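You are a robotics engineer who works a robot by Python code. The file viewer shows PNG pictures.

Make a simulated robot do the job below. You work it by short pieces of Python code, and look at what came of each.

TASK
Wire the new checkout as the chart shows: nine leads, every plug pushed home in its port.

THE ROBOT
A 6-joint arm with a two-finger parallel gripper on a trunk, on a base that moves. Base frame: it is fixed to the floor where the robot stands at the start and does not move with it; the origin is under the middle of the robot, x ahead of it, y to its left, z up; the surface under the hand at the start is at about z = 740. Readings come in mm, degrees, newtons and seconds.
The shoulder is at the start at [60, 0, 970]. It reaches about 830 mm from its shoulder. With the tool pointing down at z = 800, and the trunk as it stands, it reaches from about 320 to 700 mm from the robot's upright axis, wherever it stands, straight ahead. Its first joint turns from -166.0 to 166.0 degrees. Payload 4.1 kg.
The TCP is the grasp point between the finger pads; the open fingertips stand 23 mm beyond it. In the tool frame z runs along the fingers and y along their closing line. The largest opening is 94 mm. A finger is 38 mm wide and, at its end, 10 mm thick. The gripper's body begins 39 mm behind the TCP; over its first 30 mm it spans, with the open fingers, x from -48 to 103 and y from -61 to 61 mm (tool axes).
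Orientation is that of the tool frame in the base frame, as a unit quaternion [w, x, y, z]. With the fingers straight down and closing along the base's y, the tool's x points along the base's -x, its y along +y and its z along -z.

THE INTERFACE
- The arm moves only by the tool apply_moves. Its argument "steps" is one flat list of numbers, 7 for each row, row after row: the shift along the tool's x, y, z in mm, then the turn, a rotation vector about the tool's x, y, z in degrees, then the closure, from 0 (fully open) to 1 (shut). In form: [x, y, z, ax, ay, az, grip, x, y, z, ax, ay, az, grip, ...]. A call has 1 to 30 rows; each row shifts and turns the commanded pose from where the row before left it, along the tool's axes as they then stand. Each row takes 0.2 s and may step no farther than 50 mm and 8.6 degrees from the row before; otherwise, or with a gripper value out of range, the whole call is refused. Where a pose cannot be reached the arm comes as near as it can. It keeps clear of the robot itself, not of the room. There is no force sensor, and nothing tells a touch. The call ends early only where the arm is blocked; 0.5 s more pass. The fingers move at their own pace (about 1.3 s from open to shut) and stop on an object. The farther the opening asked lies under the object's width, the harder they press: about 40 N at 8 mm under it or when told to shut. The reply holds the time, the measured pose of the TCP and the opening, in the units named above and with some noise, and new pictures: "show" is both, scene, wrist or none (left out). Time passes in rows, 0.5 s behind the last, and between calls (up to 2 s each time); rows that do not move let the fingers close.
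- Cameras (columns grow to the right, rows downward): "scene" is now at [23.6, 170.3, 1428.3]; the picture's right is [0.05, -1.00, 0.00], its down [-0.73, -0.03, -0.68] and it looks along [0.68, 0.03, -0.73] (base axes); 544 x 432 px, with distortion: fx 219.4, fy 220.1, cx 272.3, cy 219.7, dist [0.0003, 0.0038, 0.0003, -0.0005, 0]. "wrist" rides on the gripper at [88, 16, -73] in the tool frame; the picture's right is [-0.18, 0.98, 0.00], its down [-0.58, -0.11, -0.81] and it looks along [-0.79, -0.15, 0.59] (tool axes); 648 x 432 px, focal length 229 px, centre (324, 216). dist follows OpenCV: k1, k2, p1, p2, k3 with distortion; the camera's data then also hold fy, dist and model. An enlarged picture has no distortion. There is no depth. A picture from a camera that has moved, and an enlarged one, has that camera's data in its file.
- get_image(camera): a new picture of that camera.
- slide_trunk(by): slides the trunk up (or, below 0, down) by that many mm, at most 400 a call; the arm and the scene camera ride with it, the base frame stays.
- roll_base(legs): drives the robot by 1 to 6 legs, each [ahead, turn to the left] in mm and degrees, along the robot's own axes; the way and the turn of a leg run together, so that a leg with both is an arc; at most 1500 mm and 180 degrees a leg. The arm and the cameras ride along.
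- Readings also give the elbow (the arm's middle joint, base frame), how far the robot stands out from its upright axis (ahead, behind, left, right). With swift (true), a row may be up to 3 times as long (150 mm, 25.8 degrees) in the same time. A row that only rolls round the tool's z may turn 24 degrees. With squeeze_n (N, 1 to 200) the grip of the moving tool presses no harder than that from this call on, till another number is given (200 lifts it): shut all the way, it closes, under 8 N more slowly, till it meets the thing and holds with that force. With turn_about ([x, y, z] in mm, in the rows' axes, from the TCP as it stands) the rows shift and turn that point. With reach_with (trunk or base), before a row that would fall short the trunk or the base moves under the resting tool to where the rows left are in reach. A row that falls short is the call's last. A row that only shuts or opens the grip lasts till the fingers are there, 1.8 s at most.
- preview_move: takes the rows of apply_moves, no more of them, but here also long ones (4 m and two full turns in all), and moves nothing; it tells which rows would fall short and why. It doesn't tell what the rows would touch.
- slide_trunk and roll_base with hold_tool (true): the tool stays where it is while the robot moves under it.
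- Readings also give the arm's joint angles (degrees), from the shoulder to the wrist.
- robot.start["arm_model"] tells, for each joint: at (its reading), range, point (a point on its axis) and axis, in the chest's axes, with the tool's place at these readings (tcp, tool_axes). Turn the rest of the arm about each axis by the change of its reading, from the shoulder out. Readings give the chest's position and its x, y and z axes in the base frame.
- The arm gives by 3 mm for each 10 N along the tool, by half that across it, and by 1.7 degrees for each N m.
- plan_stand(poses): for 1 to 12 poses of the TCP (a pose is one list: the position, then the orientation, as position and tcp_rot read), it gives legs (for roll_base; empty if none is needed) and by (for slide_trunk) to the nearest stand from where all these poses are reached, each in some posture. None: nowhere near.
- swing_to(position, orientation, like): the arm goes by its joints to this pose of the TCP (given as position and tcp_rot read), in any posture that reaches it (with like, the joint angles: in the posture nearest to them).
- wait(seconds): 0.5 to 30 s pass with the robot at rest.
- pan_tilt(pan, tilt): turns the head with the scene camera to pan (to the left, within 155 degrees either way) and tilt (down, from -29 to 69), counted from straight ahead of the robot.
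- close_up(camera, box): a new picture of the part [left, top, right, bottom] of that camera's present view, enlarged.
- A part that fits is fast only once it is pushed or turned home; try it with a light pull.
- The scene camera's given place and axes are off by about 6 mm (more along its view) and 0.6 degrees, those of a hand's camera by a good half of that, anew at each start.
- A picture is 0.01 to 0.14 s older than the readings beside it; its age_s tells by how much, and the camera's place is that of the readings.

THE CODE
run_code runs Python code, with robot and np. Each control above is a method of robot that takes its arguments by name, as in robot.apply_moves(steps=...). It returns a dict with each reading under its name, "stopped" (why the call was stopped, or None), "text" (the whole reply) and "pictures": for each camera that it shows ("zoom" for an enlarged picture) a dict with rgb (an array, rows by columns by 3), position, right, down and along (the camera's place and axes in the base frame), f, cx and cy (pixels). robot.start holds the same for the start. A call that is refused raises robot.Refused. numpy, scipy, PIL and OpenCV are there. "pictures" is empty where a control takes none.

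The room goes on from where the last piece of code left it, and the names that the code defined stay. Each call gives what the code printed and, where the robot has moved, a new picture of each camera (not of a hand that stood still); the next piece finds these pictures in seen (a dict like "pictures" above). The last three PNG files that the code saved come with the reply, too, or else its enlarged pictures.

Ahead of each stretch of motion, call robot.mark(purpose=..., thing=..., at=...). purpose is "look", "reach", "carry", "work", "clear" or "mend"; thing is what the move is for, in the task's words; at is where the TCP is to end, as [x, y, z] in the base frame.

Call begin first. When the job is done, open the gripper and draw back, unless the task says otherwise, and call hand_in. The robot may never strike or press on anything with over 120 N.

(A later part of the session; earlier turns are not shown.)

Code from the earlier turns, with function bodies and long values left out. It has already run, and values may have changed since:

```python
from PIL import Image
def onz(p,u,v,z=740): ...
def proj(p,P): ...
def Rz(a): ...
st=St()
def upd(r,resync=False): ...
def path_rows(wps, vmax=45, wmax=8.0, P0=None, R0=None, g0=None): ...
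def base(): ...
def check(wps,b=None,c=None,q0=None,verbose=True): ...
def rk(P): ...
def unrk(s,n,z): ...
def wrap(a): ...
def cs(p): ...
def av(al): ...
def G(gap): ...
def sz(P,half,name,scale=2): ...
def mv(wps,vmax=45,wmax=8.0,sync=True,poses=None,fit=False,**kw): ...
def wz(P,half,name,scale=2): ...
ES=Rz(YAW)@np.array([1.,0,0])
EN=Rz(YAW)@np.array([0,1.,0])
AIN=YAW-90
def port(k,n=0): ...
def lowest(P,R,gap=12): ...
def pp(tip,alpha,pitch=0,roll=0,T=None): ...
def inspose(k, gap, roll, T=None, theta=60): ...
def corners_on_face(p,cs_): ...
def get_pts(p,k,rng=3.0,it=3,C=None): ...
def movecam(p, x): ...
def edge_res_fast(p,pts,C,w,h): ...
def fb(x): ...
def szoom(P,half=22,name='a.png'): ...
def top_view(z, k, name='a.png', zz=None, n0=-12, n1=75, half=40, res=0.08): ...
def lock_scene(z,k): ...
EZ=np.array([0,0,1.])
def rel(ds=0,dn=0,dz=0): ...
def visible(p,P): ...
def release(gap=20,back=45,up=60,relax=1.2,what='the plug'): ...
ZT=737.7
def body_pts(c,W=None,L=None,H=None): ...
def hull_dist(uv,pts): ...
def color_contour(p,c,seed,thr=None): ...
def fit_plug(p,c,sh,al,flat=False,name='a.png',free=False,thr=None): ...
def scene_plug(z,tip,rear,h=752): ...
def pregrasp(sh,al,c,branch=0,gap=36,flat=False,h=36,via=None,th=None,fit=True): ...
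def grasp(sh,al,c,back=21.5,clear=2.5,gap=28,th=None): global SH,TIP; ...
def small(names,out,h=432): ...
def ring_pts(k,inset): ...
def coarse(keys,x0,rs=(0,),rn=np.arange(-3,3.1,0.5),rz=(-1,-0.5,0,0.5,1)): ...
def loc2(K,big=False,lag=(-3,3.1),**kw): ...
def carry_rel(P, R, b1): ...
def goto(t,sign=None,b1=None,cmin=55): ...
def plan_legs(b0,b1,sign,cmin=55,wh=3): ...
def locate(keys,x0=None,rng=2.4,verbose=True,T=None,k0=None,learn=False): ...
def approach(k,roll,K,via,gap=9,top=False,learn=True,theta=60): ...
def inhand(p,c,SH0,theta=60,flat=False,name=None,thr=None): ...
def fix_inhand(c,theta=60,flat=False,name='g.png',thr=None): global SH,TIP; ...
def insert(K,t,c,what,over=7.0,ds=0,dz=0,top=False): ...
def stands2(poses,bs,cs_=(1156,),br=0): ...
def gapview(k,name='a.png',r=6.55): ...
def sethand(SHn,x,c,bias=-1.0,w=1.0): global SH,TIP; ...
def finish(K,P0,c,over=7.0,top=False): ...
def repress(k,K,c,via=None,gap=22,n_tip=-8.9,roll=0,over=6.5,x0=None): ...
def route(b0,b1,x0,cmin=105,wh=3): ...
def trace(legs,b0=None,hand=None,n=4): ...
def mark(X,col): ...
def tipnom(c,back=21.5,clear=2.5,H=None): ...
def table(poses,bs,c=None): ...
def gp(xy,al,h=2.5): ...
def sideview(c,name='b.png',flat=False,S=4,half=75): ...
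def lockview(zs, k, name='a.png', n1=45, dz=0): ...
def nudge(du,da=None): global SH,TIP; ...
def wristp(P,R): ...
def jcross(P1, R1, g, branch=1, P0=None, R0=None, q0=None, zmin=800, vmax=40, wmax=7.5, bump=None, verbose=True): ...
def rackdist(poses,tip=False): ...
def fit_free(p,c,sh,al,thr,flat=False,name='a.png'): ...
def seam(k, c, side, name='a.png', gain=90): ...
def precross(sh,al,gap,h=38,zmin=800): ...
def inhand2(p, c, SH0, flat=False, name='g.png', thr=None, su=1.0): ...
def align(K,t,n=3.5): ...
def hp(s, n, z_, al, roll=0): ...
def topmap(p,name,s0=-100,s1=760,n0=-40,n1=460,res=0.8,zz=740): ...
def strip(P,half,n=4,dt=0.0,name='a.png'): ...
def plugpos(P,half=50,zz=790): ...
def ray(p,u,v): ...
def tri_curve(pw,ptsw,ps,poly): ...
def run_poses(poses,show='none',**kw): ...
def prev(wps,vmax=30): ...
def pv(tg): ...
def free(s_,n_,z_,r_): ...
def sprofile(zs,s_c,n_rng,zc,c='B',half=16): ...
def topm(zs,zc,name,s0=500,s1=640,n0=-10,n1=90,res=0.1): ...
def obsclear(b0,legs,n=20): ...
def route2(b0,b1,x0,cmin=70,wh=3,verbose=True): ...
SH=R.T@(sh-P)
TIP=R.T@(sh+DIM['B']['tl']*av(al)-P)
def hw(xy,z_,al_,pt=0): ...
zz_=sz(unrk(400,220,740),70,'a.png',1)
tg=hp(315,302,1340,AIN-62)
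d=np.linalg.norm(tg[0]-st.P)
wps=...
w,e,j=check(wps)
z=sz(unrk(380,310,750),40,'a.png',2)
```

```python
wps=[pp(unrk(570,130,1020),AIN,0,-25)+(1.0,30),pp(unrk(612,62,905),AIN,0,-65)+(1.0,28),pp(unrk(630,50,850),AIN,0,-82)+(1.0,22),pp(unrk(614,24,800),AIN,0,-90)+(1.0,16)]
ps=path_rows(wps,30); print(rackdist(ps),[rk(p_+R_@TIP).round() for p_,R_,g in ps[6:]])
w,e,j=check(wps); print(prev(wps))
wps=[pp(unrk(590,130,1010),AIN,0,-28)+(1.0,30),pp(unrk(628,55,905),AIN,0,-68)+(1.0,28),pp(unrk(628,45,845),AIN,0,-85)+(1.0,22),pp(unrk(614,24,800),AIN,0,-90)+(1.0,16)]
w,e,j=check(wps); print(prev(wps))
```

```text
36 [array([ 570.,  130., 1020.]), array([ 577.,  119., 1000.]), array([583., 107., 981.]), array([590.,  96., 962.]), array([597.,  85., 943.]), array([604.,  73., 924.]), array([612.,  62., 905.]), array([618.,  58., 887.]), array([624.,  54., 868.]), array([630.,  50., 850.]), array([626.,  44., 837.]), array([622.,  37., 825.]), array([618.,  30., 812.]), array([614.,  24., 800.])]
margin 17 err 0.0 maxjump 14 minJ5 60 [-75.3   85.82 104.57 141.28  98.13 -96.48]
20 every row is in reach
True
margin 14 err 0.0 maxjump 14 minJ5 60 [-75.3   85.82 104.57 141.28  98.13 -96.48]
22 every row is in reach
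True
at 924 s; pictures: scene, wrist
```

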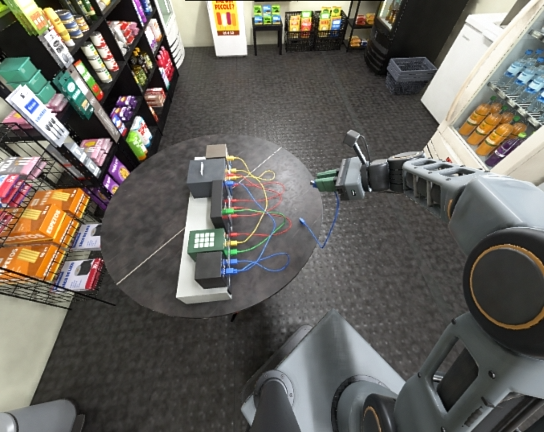

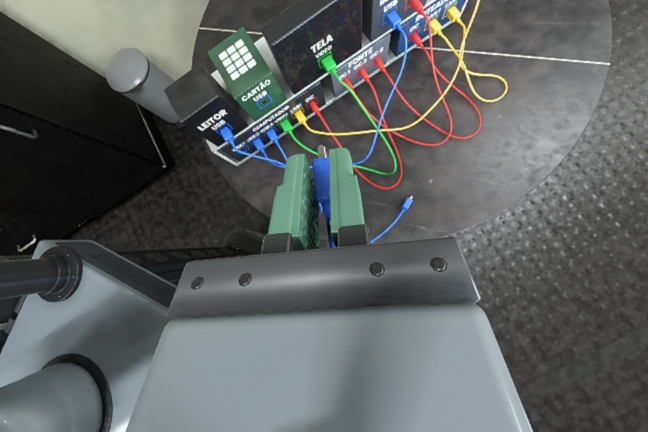

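```python
wps[-1]=pp(unrk(614,14,795),AIN,0,-90)+(1.0,15)
assert prev(wps)
mv(wps,vmax=30)
st.x=np.array([-1,3,3,0.3,-0.3,0])
K=['C_USB1','C_USB2','LEITOR']
t=loc2(K,big=True)
wz(port('C_USB1',8),60,'w.png',1)
tipv=rk(st.vP+st.vR@TIP); print('wrist says tip',tipv)
p=robot.get_image(camera='scene')['pictures']['scene']; uv=proj(cs(p),unrk(570,30,800))
zs=cs(robot.close_up(camera='scene',box=[int(uv[0]-45),int(uv[1]-36),int(uv[0]+46),int(uv[1]+36)])['pictures']['zoom'])
topm(zs,tipv[2],'a.png',s0=510,s1=650,n1=80)
print('USB3',np.round(sprofile(zs,533.5,(10,20),790.7),2))
print('held',np.round(sprofile(zs,tipv[0],(tipv[1]+9.5+1.5,tipv[1]+9.5+4),tipv[2]),2))
z=sz(unrk(450,270,750),50,'b.png',1)
```

```text
23 every row is in reach
t 928.9 P [1246.69  284.03  795.  ] err [ 1.32 -0.13  0.81] [ 0.11 -0.48  0.14] gap 11.7 J [-76.7  86.3 103.4 142.7  97.4 -95.6]
frames [('C_USB1', 84), ('C_USB2', 55), ('LEITOR', 63)] rms 0.18 x [-0.73  3.12  3.52  0.23 -0.48  0.35] TIP [ 1.   16.34  6.47]
wrist says tip [613.78  16.34 797.12]
USB3 [523.5  544.85 534.18  21.35]
held [605.68 625.48 615.58  19.8 ]
at 929 s; pictures: scene, wrist, w.png, a.png, b.png
```

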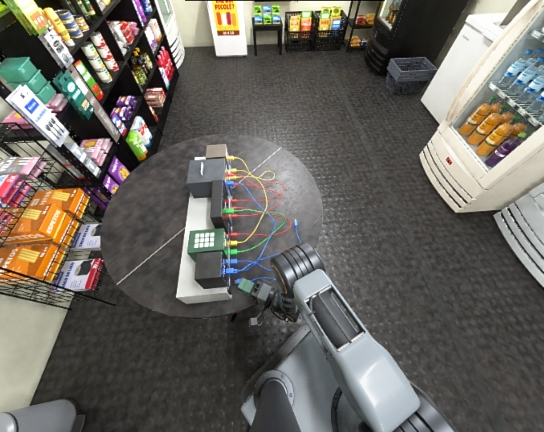

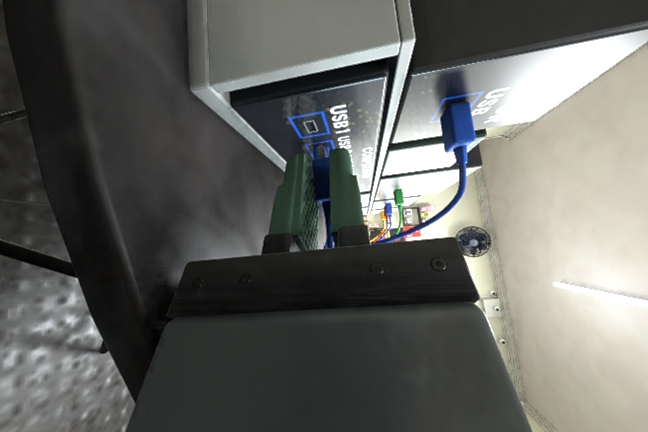

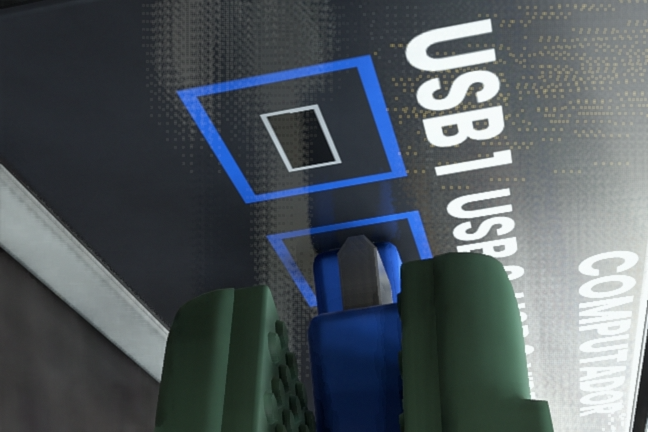

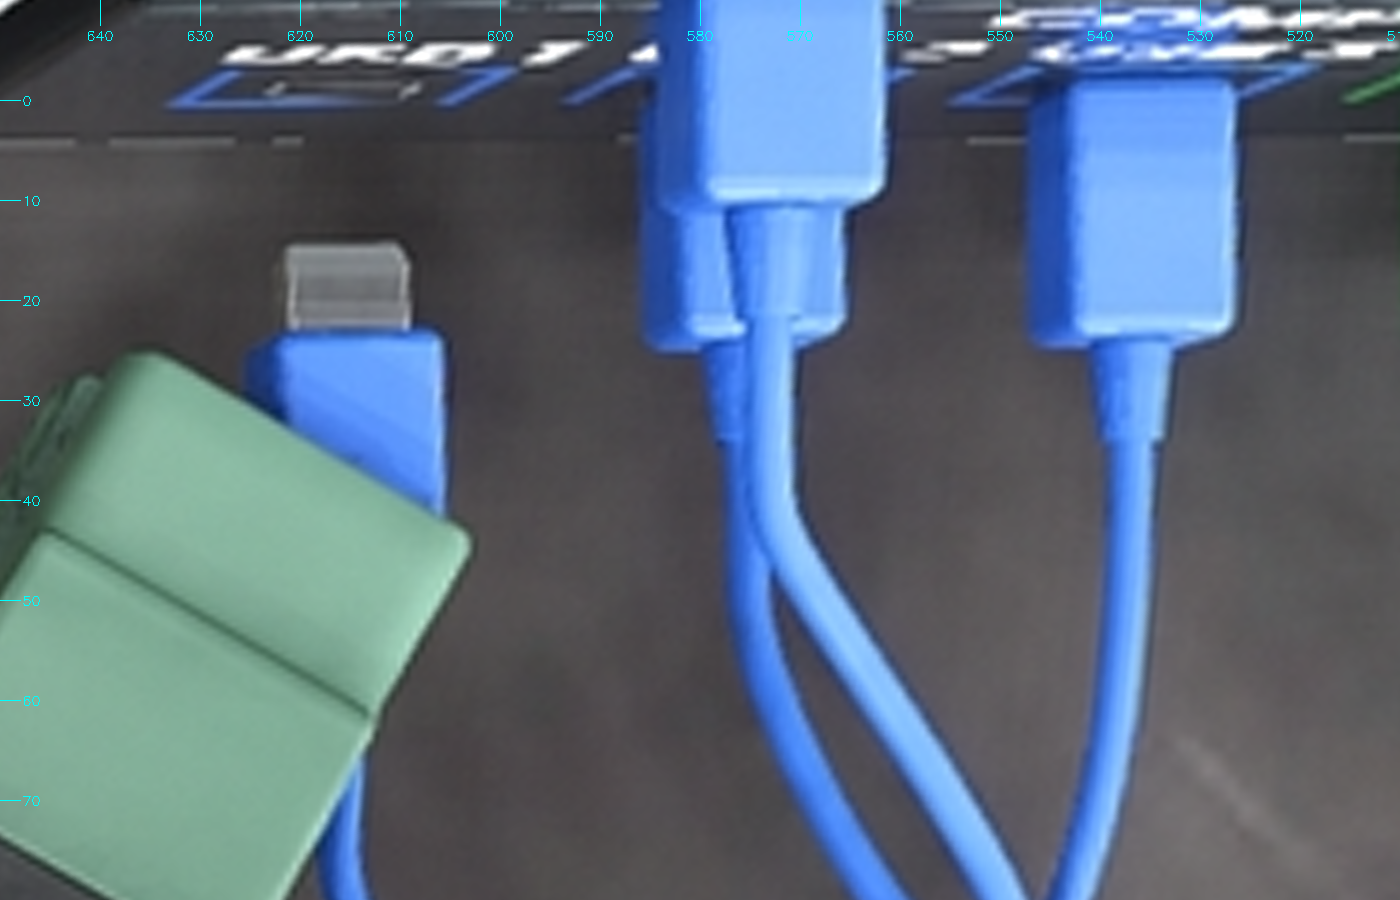

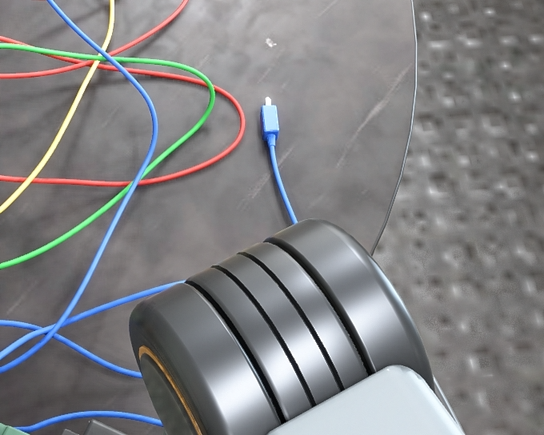

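```python
nudge(0.55)
t=rk(st.vP+st.vR@TIP)-rk(port('C_USB1')); print(t)
t=align(K,t,4.5)
wz(port('C_USB1',4),54,'w.png',1)
```

```text
[ 1.5  16.55  6.43]
t 929.9 P [1244.47  272.1   788.57] err [ 0.94 -0.12 -0.13] [ 0.14 -0.49  0.16] gap 11.7 J [-78.7  87.3 101.2 144.8  96.7 -94.6]
frames [('C_USB1', 77), ('LEITOR', 61)] rms 0.21 x [-0.81  3.6   3.47  0.21 -0.5   0.35] TIP [-0.04  4.97 -0.01]
at 930 s; pictures: scene, wrist, w.png
```

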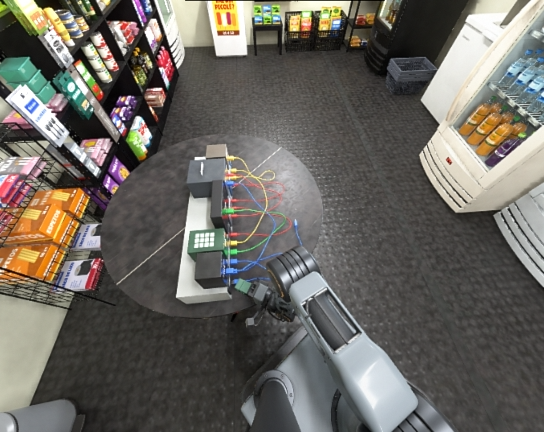

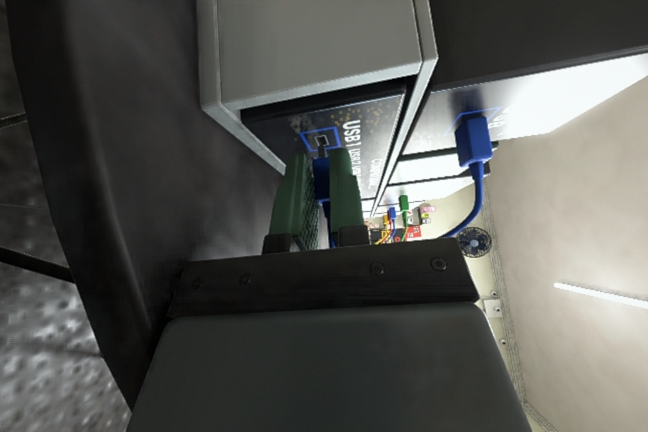

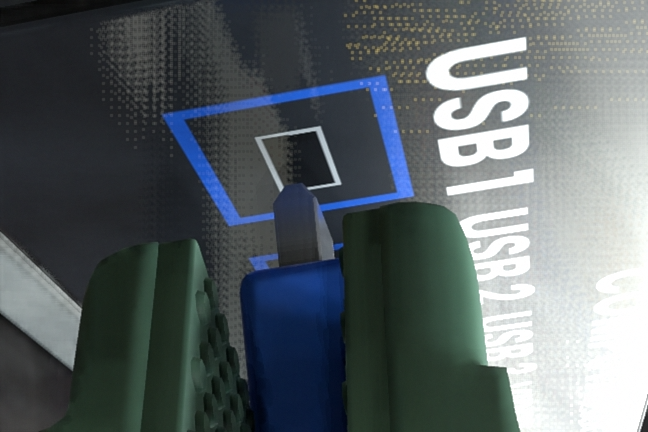

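```python
K=['C_USB1','LEITOR']
ok=insert(K,t,'B','the blue plug in COMPUTADOR USB 1')
print(ok)
seam('C_USB1','B',1,'b.png')
p=robot.get_image(camera='scene')['pictures']['scene']; uv=proj(cs(p),unrk(570,30,800))
zs=cs(robot.close_up(camera='scene',box=[int(uv[0]-45),int(uv[1]-36),int(uv[0]+46),int(uv[1]+36)])['pictures']['zoom'])
topm(zs,796.9,'c.png',s0=510,s1=650,n1=50)
```

```text
t 931.0 P [1243.87  261.64  788.59] err [0.03 3.62 1.6 ] [-0.06 -0.29 -0.27] gap 11.7 J [-80.5  87.4 100.6 147.   96.6 -94. ]
frames [('C_USB1', 50), ('LEITOR', 58)] rms 0.17 x [-0.37  5.17  3.36  0.04 -0.49 -0.12] TIP [-0.04 -2.85  0.08]
t 932.1 P [1243.24  251.16  788.59] err [1.31 7.1  1.05] [-0.22 -0.24 -0.65] gap 11.7 J [-81.8  87.5 100.1 148.8  96.5 -93.6]
frames [('C_USB1', 22), ('LEITOR', 49)] rms 0.52 x [-0.66  8.57  1.83 -0.2  -0.11 -0.39] TIP [-0.73 -9.37 -0.34]
t 933.0 P [1243.72  259.08  788.59] err [ 0.61 -0.43  1.22] [-0.17 -0.3   0.02] gap 11.6 J [-81.   87.4 100.1 147.4  96.4 -93.8]
frames [('C_USB1', 22), ('LEITOR', 45)] rms 0.60 x [-1.34  1.43  1.84 -0.13 -0.1  -0.01] TIP [-1.03 -9.48 -0.41]
depth pressed -9.37, pulled -9.48
True
at 933 s; pictures: scene, wrist, a.png, b.png, c.png
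```

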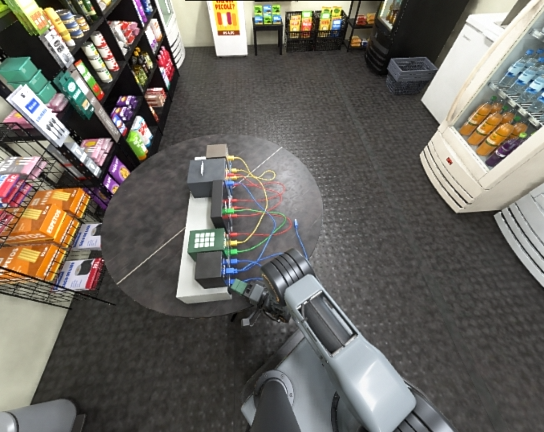

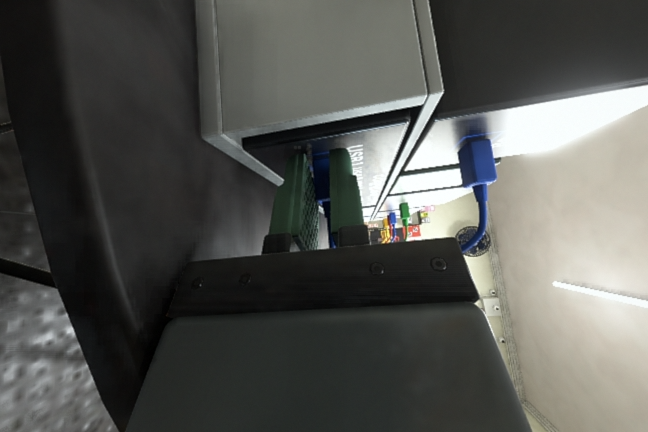

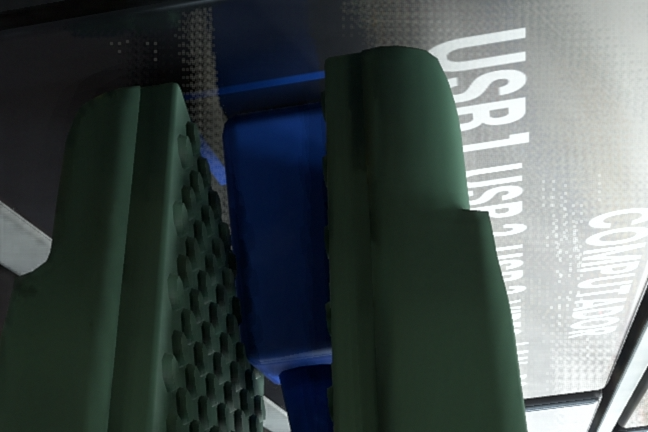

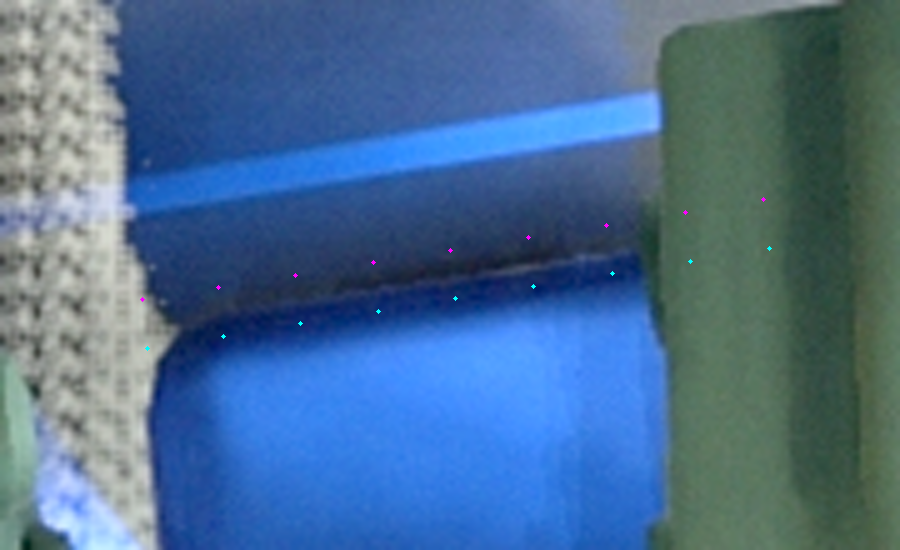

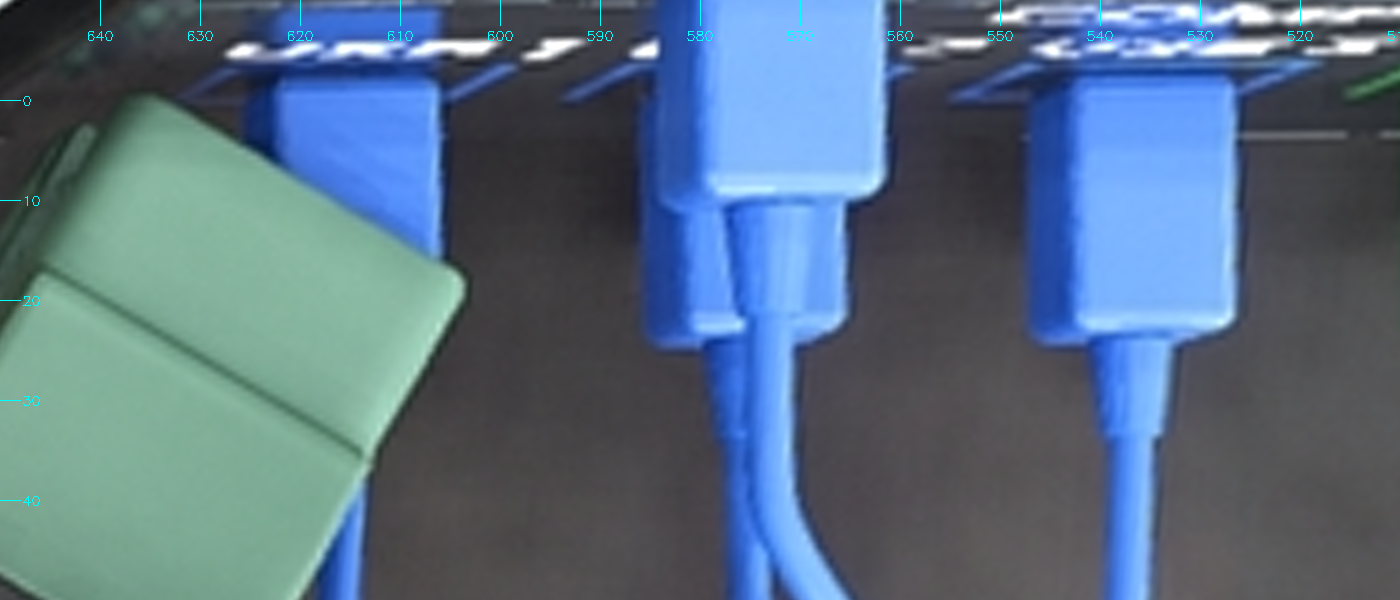

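```python
z=sz(unrk(340,290,750),22,'a.png',2)
zt=st.R[:,2].copy(); P0=rel(0,-1.2,0); gg=G(22)
for s_,n_ in ((650,30),(645,25),(640,35)):
    w_=[(P0,None,1.0),(P0,None,gg),(P0-25*zt,None,gg,13),pp(unrk(s_,n_,797),AIN,0,-90)+(gg,15),pp(unrk(s_-4,n_+5,905),AIN,0,-80)+(gg,30),pp(unrk(560,70,985),AIN-10,0,-45)+(gg,40)]
    prev(w_); check(w_)
print(proj(z,unrk(340,290,750))*2)
```

```text
16 every row is in reach
margin 12 err 0.0 maxjump 12 minJ5 60 [-66.97  36.62 129.46 130.86  59.7  -37.89]
15 every row is in reach
margin 13 err 0.0 maxjump 12 minJ5 60 [-66.97  36.62 129.46 130.86  59.7  -37.89]
16 every row is in reach
margin 13 err 0.0 maxjump 12 minJ5 60 [-66.97  36.62 129.46 130.86  59.7  -37.89]
[539.55 432.38]
at 933 s; pictures: scene, wrist, a.png
```

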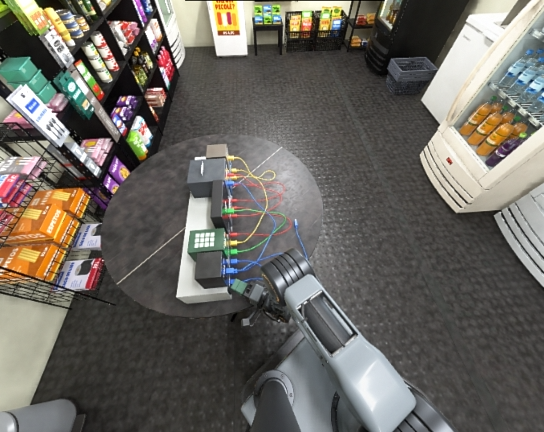

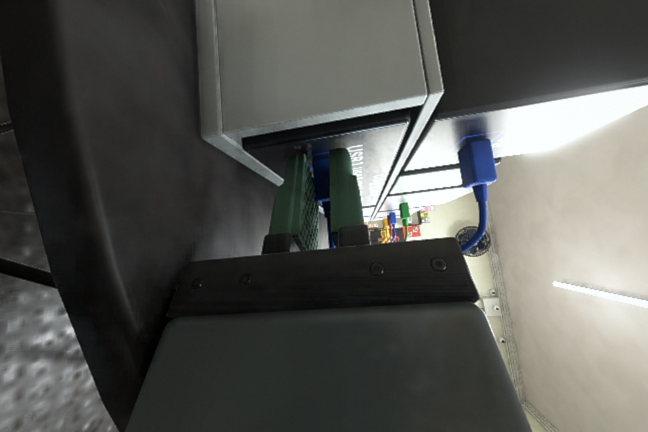

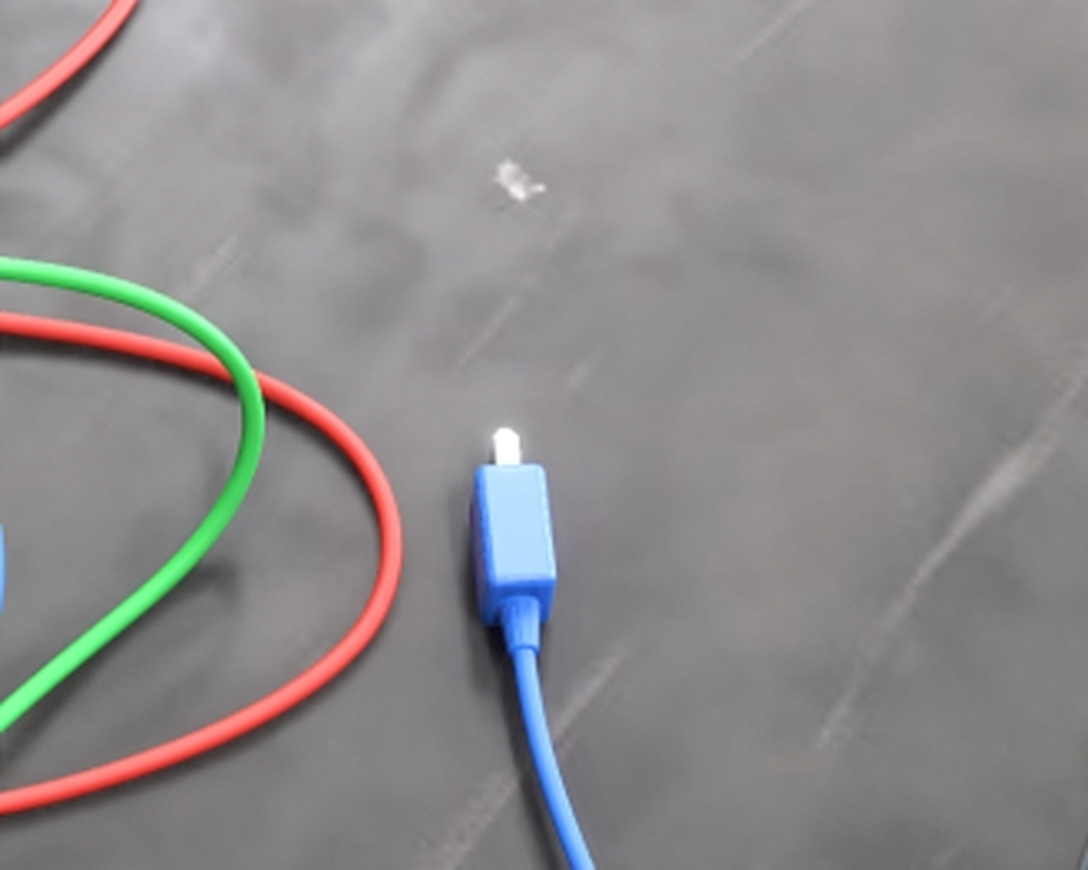

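```python
sh,al=scene_plug(z,(505,440),(519,600),750); print(rk(sh),wrap(al-AIN))
table([gp(sh[:2],AIN+a_) for a_ in (-83,-78,-74,-70,-66,-62)]+[gp(sh[:2],AIN-70,75)],[base()])
w_=[(P0,None,1.0),(P0,None,gg),(P0-25*zt,None,gg,13),pp(unrk(647,28,797),AIN,0,-90)+(gg,15),pp(unrk(643,33,905),AIN,0,-80)+(gg,30),pp(unrk(560,70,985),AIN-10,0,-45)+(gg,40)]
assert prev(w_)
robot.mark(purpose='clear', thing='the blue plug in COMPUTADOR USB 1', at=[float(v) for v in w_[-1][0]])
mv(w_[:4],sync=False)
wz(port('C_USB1',15),60,'b.png',1)
z=sz(unrk(570,100,790),40,'a.png',2)
```

```text
scene plug [976.52 527.77 750.  ] 172.5 len 34.3
[351.48 282.66 750.  ] -94.06595808352614
[1652.  482.  123.]  -10/-5      0/-2      6/0      14/3      21/7      29/10     15/5    [-56.  81.  80. 174.  41.   2.]
15 every row is in reach
t 935.1 P [1279.91  295.86  797.  ] err [ 1.58 -0.07  0.95] [ 0.37 -0.2  -0.11] gap 21.7 J [-77.   86.8 109.1 142.6 102.4 -99.5]
at 935 s; pictures: scene, wrist, b.png, a.png
```

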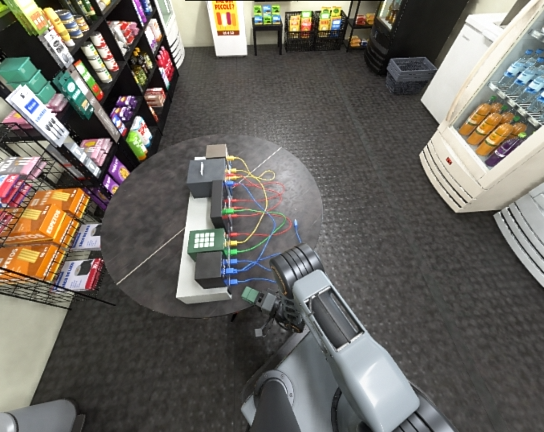

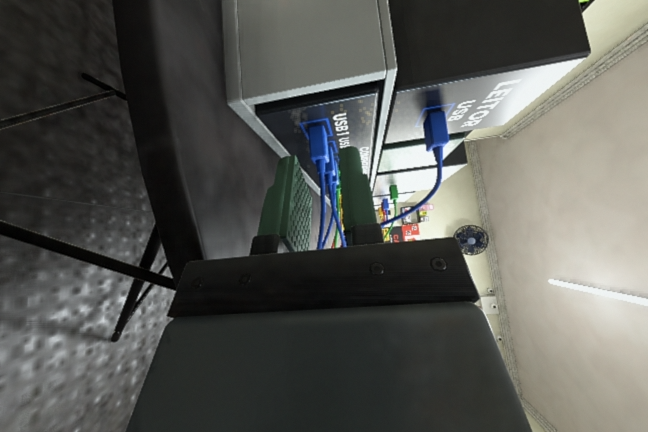

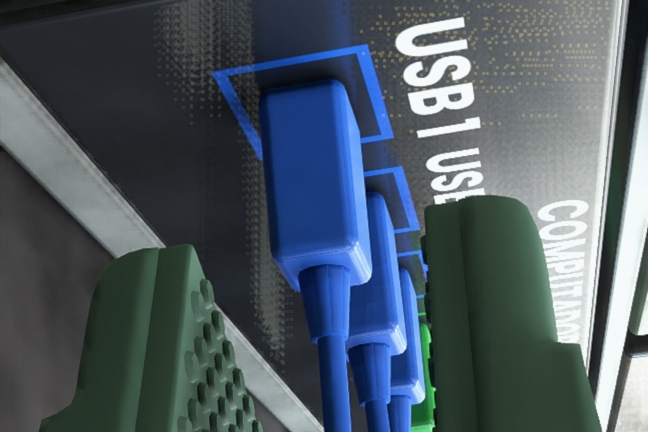

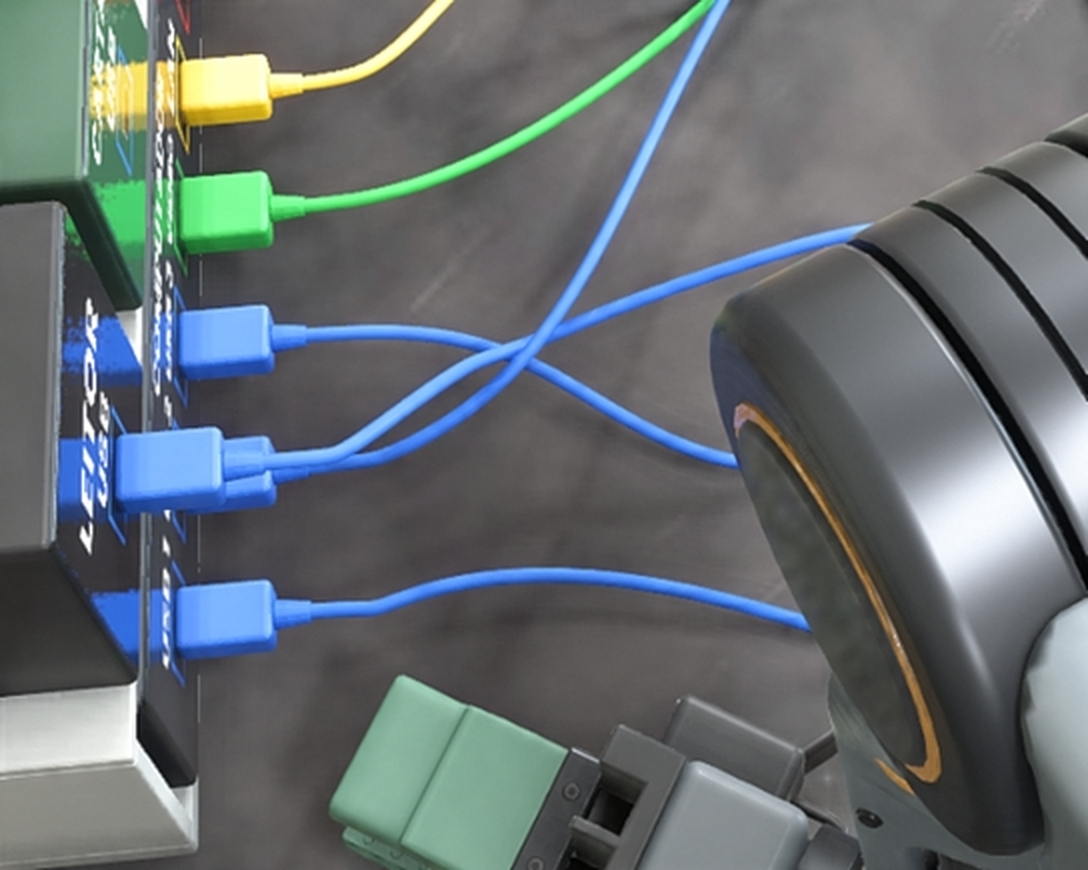

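```python
alh=AIN-72
Ppre,Rpre=gp(sh[:2],alh,36)
wps=w_[4:]+[pp(unrk(470,200,930),AIN-45,0,-12)+(G(26),45),(Ppre+[0,0,45],Rpre,G(26),40),(Ppre,Rpre,G(26),25)]
w,e,j=check(wps); ps=path_rows(wps); print([round(min(lowest(p_,R_))) for p_,R_,g in ps])
assert w>3 and prev(wps,45)
robot.mark(purpose='reach', thing='second plug of the last blue USB lead', at=[float(v) for v in gp(sh[:2],alh)[0]])
mv(wps,fit=True)
st.wf=wz(np.r_[sh[:2],750]-6*av(al),60,'w.png',1)
sh,al=fit_plug(st.wf,'B',sh,al); print(rk(sh),wrap(al-AIN))
```

```text
margin 11 err 0.0 maxjump 12 minJ5 39 [-51.82  76.03  83.15 153.42  40.79  10.57]
[770, 797, 824, 852, 868, 886, 905, 925, 946, 939, 933, 928, 924, 920, 918, 899, 880, 860, 840, 820, 797, 775]
22 every row is in reach
t 940.5 P [1007.41  535.79  801.65] err [ 2.03 -1.57 -0.88] [ 0.19 -0.01  0.25] gap 25.7 J [-51.7  75.9  83.4 153.2  40.7  10.5]
refit n=5 [ 1.55 -0.61 -0.62 -0.03 -0.12  0.07]
plug shoulder [974.75 529.16] alpha 173.1 dW 0.35 dL 0.22 inliers 442
[349.63 283.94 745.98] -93.48064565608684
at 941 s; pictures: scene, wrist, w.png, a.png
```

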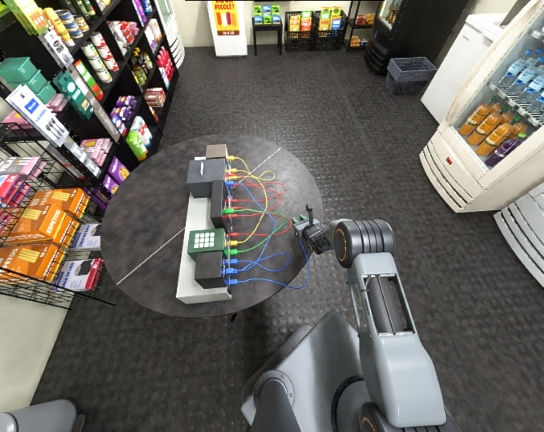

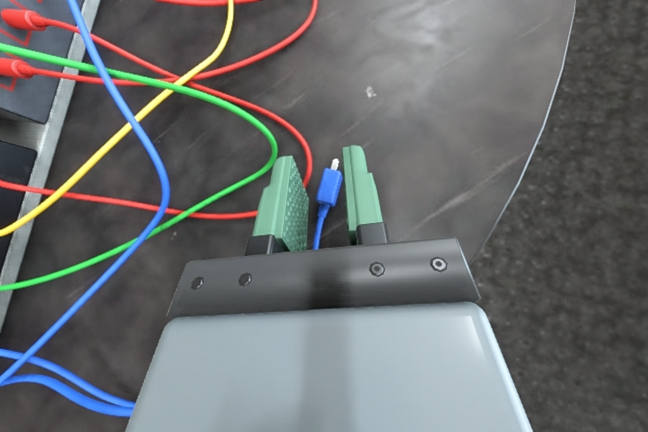

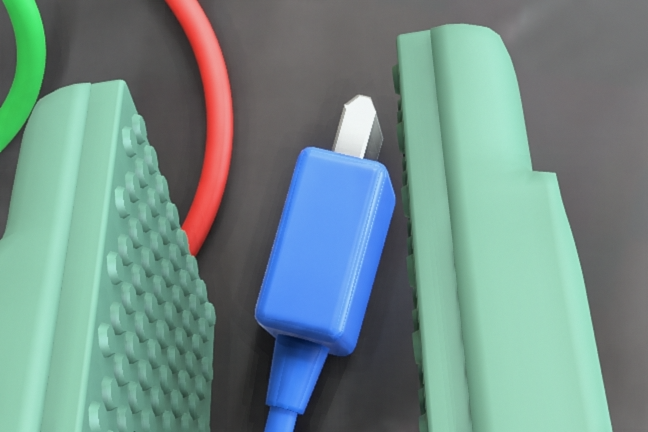

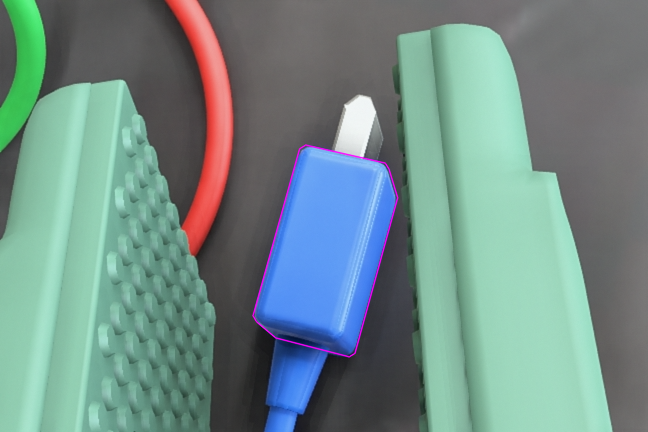

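```python
shv=sh-19.5*av(al)+19.5*av(alh)
lf=av(alh+90)
for u,v in ((218,110),(212,190),(192,250)):
    X=onz(st.wf,u,v,ZT+2); print('red: left %.1f back %.1f'%((X-shv)@lf,-(X-shv)@av(alh)))
for u,v in ((255,214),(230,217)):
    X=onz(st.W,u,v,ZT+2); print('red: left %.1f back %.1f'%((X-shv)@lf,-(X-shv)@av(alh)))
table([gp(shv[:2],alh)],[base()])
```

```text
red: left 12.7 back -12.8
red: left 14.8 back -0.5
red: left 18.8 back 8.2
red: left 63.1 back 25.0
red: left 85.8 back 24.9
[1652.  482.  123.]    9/2    [-53.  82.  78. 155.  41.  10.]
at 941 s; pictures: none, as the robot has not moved
```

```python
grasp(shv,alh,'B',back=22.3,clear=2.3,gap=24)
SHn=SH.copy()
g_=wz(st.P+st.R@SHn,54,'g.png',1)
xx=inhand2(g_,'B',SHn,flat=False,thr=50)
z=sz(unrk(520,120,800),45,'a.png',2)
```

```text
t 941.9 P [1006.9   530.13  767.95] err [ 0.58  0.39 -0.11] [ 0.21 -0.11 -0.24] gap 23.8 J [-52.5  81.7  77.8 154.8  40.7   9.8]
t 942.9 P [1006.9   530.13  767.95] err [ 0.48  0.29 -0.21] [ 0.21 -0.11 -0.24] gap 11.5 J [-52.5  81.7  77.8 154.8  40.7   9.8]
TIP [ 2.07  0.   47.55]
in hand: ahead 0.93 up 3.49 yaw 0.57 n 237
at 943 s; pictures: scene, wrist, g.png, a.png
```

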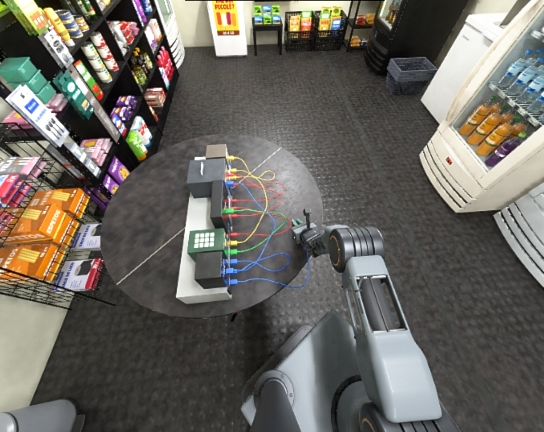

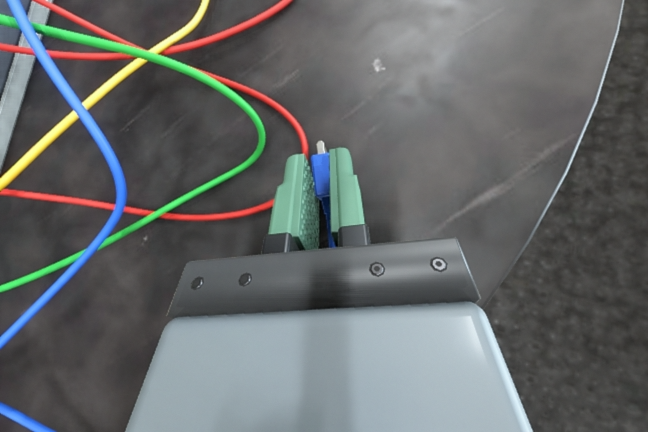

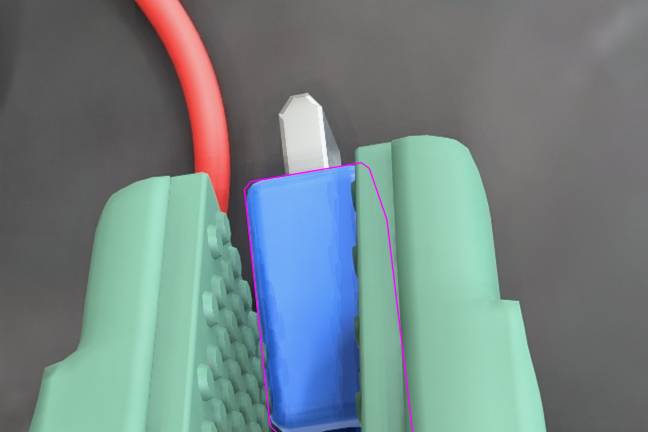

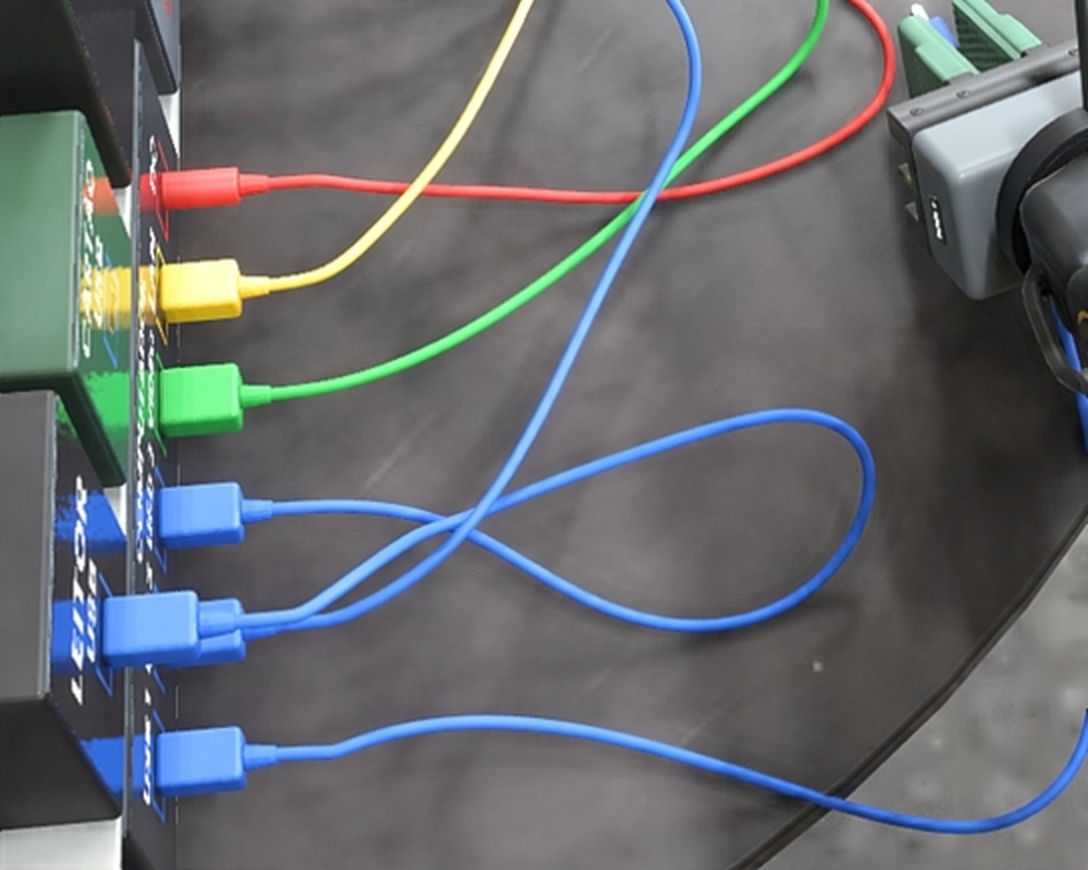

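```python
sethand(SHn,xx,'B',bias=0,w=0.25)
wps=[(st.P+[0,0,55],None,1.0,20),pp(unrk(430,180,910),AIN-30,0,-25)+(1.0,32),pp(unrk(490,70,925),AIN,0,-75)+(1.0,28),pp(unrk(502,36,900),AIN,0,-90)+(1.0,20),pp(unrk(504,12,881),AIN,0,-90)+(1.0,14)]
w,e,j=check(wps); ps=path_rows(wps,30); print(rackdist(ps),[round(min(lowest(p_,R_))) for p_,R_,g in ps])
assert w>3 and prev(wps)
robot.mark(purpose='carry', thing='second plug of the last blue lead to CARTÃO USB', at=[float(v) for v in inspose('CARTAO',10,-90)[0]])
mv(wps,vmax=30)
st.x=np.array([-1.5,3,3,0.2,-0.4,0.2])
K=['CARTAO','LEITOR','C_USB3','C_USB2','C_VID','C_USB1']
t=loc2(K,big=True)
wz(port('CARTAO',8),60,'w.png',1)
tipv=rk(st.vP+st.vR@TIP); print('wrist says tip',tipv)
p=robot.get_image(camera='scene')['pictures']['scene']; uv=proj(cs(p),unrk(550,30,881))
zs=cs(robot.close_up(camera='scene',box=[int(uv[0]-45),int(uv[1]-36),int(uv[0]+46),int(uv[1]+36)])['pictures']['zoom'])
topm(zs,tipv[2],'a.png',s0=480,s1=630,n1=90)
print('LEIT',np.round(sprofile(zs,602.3,(10,20),881.7),2))
print('held',np.round(sprofile(zs,tipv[0],(tipv[1]+9.5+1.5,tipv[1]+9.5+4),tipv[2]),2))
```

```text
TIP [ 3.77  0.   48.75]
margin 10 err 0.2 maxjump 9 minJ5 40 [-70.65  73.03  98.19 136.75  83.57 -84.  ]
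27 [759, 778, 796, 810, 823, 834, 847, 859, 872, 886, 881, 877, 873, 871, 870, 870, 871, 873, 863, 854, 846, 840, 833, 827]
24 every row is in reach
t 948.1 P [1136.2   291.18  881.  ] err [ 0.15 -0.29 -0.15] [-0.13 -0.22 -0.03] gap 11.7 J [-70.5  72.8  98.3 136.7  83.6 -83.7]
frames [('CARTAO', 84), ('C_USB3', 60), ('C_USB2', 56), ('C_VID', 59)] rms 0.15 x [-0.18  3.13  1.54 -0.01 -0.34  0.11] TIP [ 0.3  14.87 -0.01]
wrist says tip [504.04  14.87 881.72]
LEIT [592.9  615.05 603.98  22.15]
held [493.84 515.49 504.66  21.65]
at 948 s; pictures: scene, wrist, w.png, a.png
```

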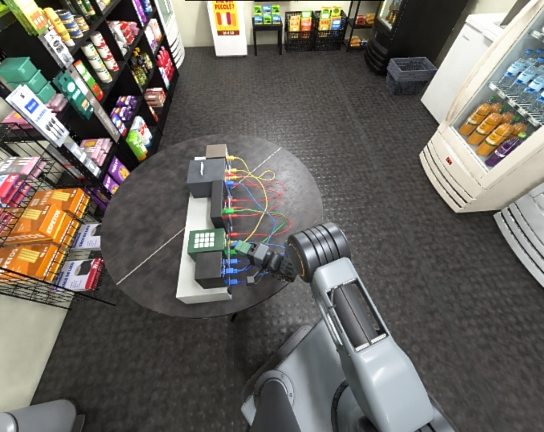

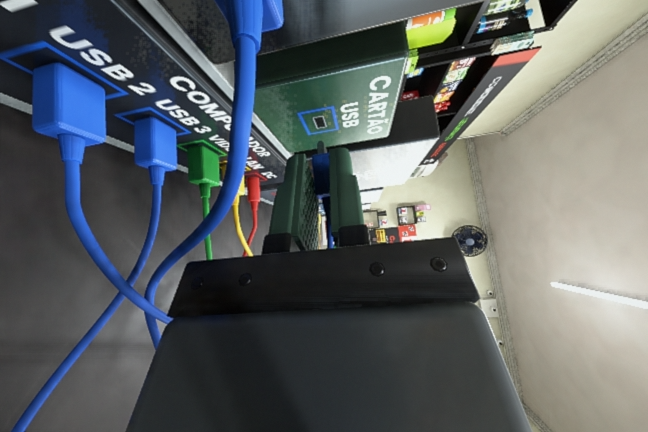

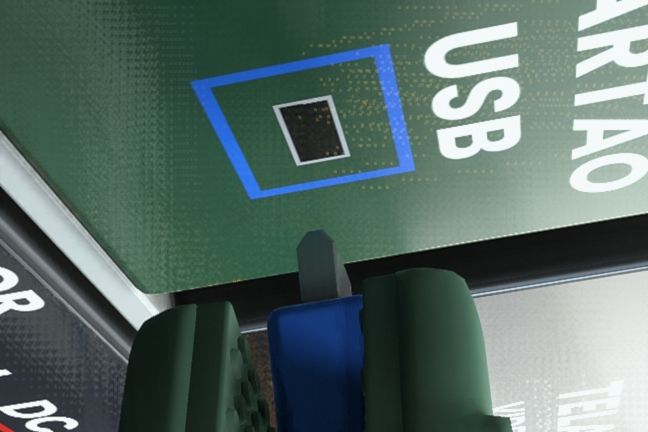

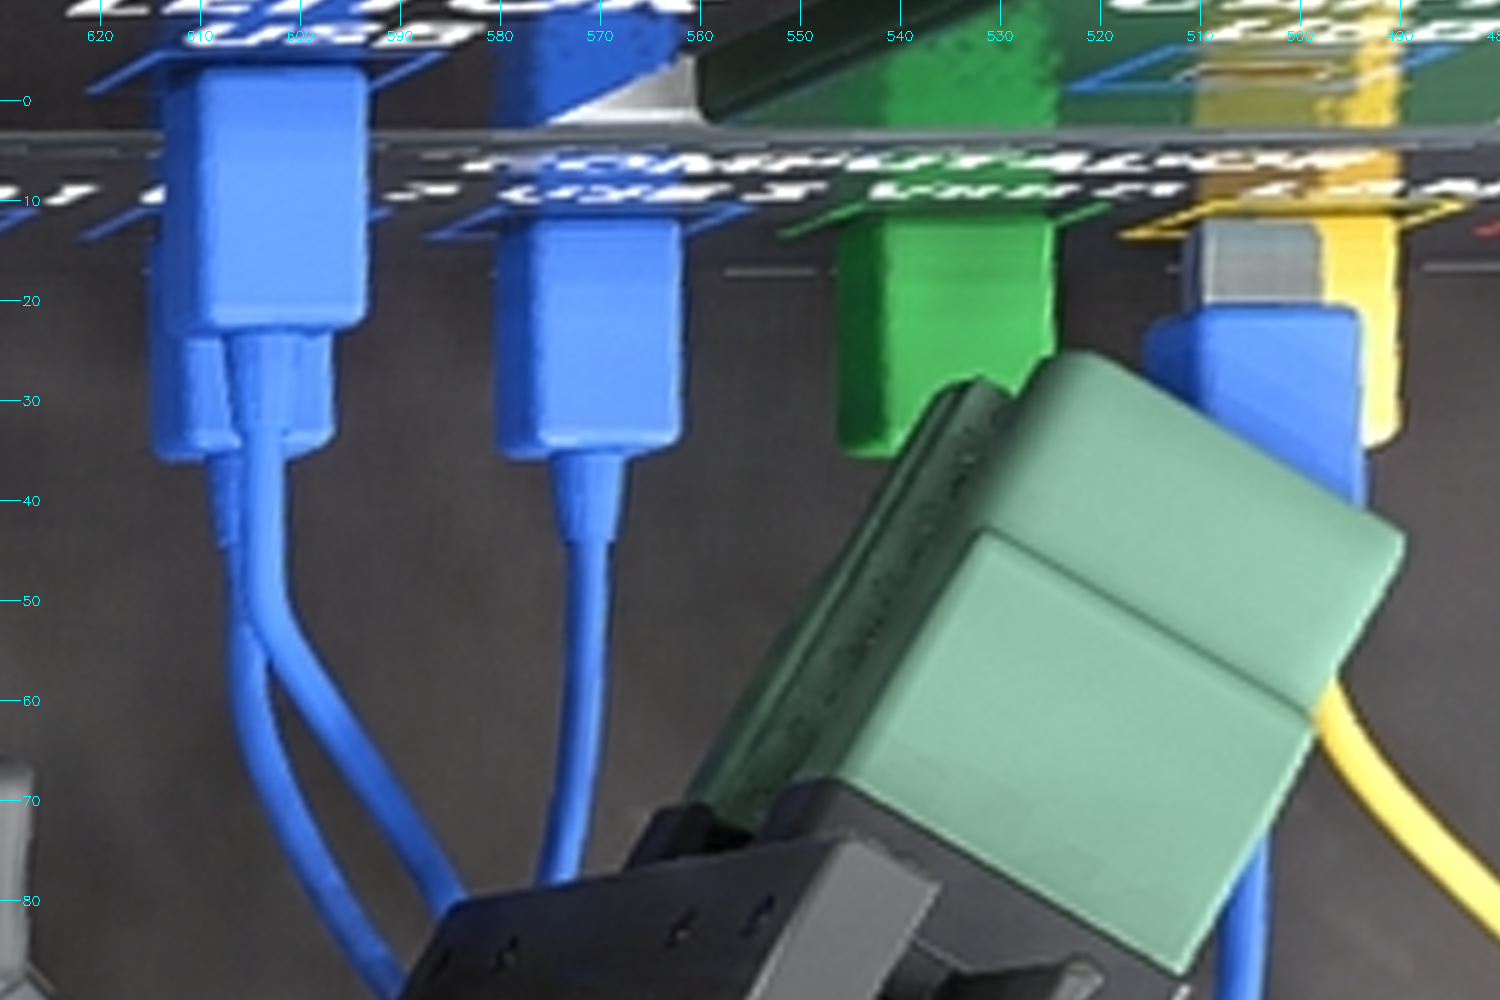

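```python
nudge(0.25)
t=t+[0.25,0.09,0]
tipw=st.P+st.R@TIP+(-t[0])*ES+(4.5-t[1])*EN-t[2]*EZ
Rn=Rz(-1.7)@st.R
mv([(tipw-Rn@TIP,Rn,1.0,6)],sync=False)
t=loc2(K)
wz(port('CARTAO',4),54,'w.png',1)
tipv=rk(st.vP+st.vR@TIP)
p=robot.get_image(camera='scene')['pictures']['scene']; uv=proj(cs(p),unrk(550,30,881))
zs=cs(robot.close_up(camera='scene',box=[int(uv[0]-45),int(uv[1]-36),int(uv[0]+46),int(uv[1]+36)])['pictures']['zoom'])
topm(zs,tipv[2],'a.png',s0=480,s1=630,n1=70)
```

```text
t 949.1 P [1136.27  280.06  881.01] err [ 0.11 -0.96 -0.43] [-0.12 -0.23 -0.1 ] gap 11.7 J [-72.7  72.9  98.3 140.8  83.1 -84.2]
frames [('CARTAO', 77), ('C_USB3', 62), ('C_USB2', 55), ('C_VID', 58)] rms 0.20 x [ 0.    1.7   0.75  0.01 -0.42  0.  ] TIP [ 0.28  3.33 -1.02]
at 949 s; pictures: scene, wrist, w.png, a.png
```

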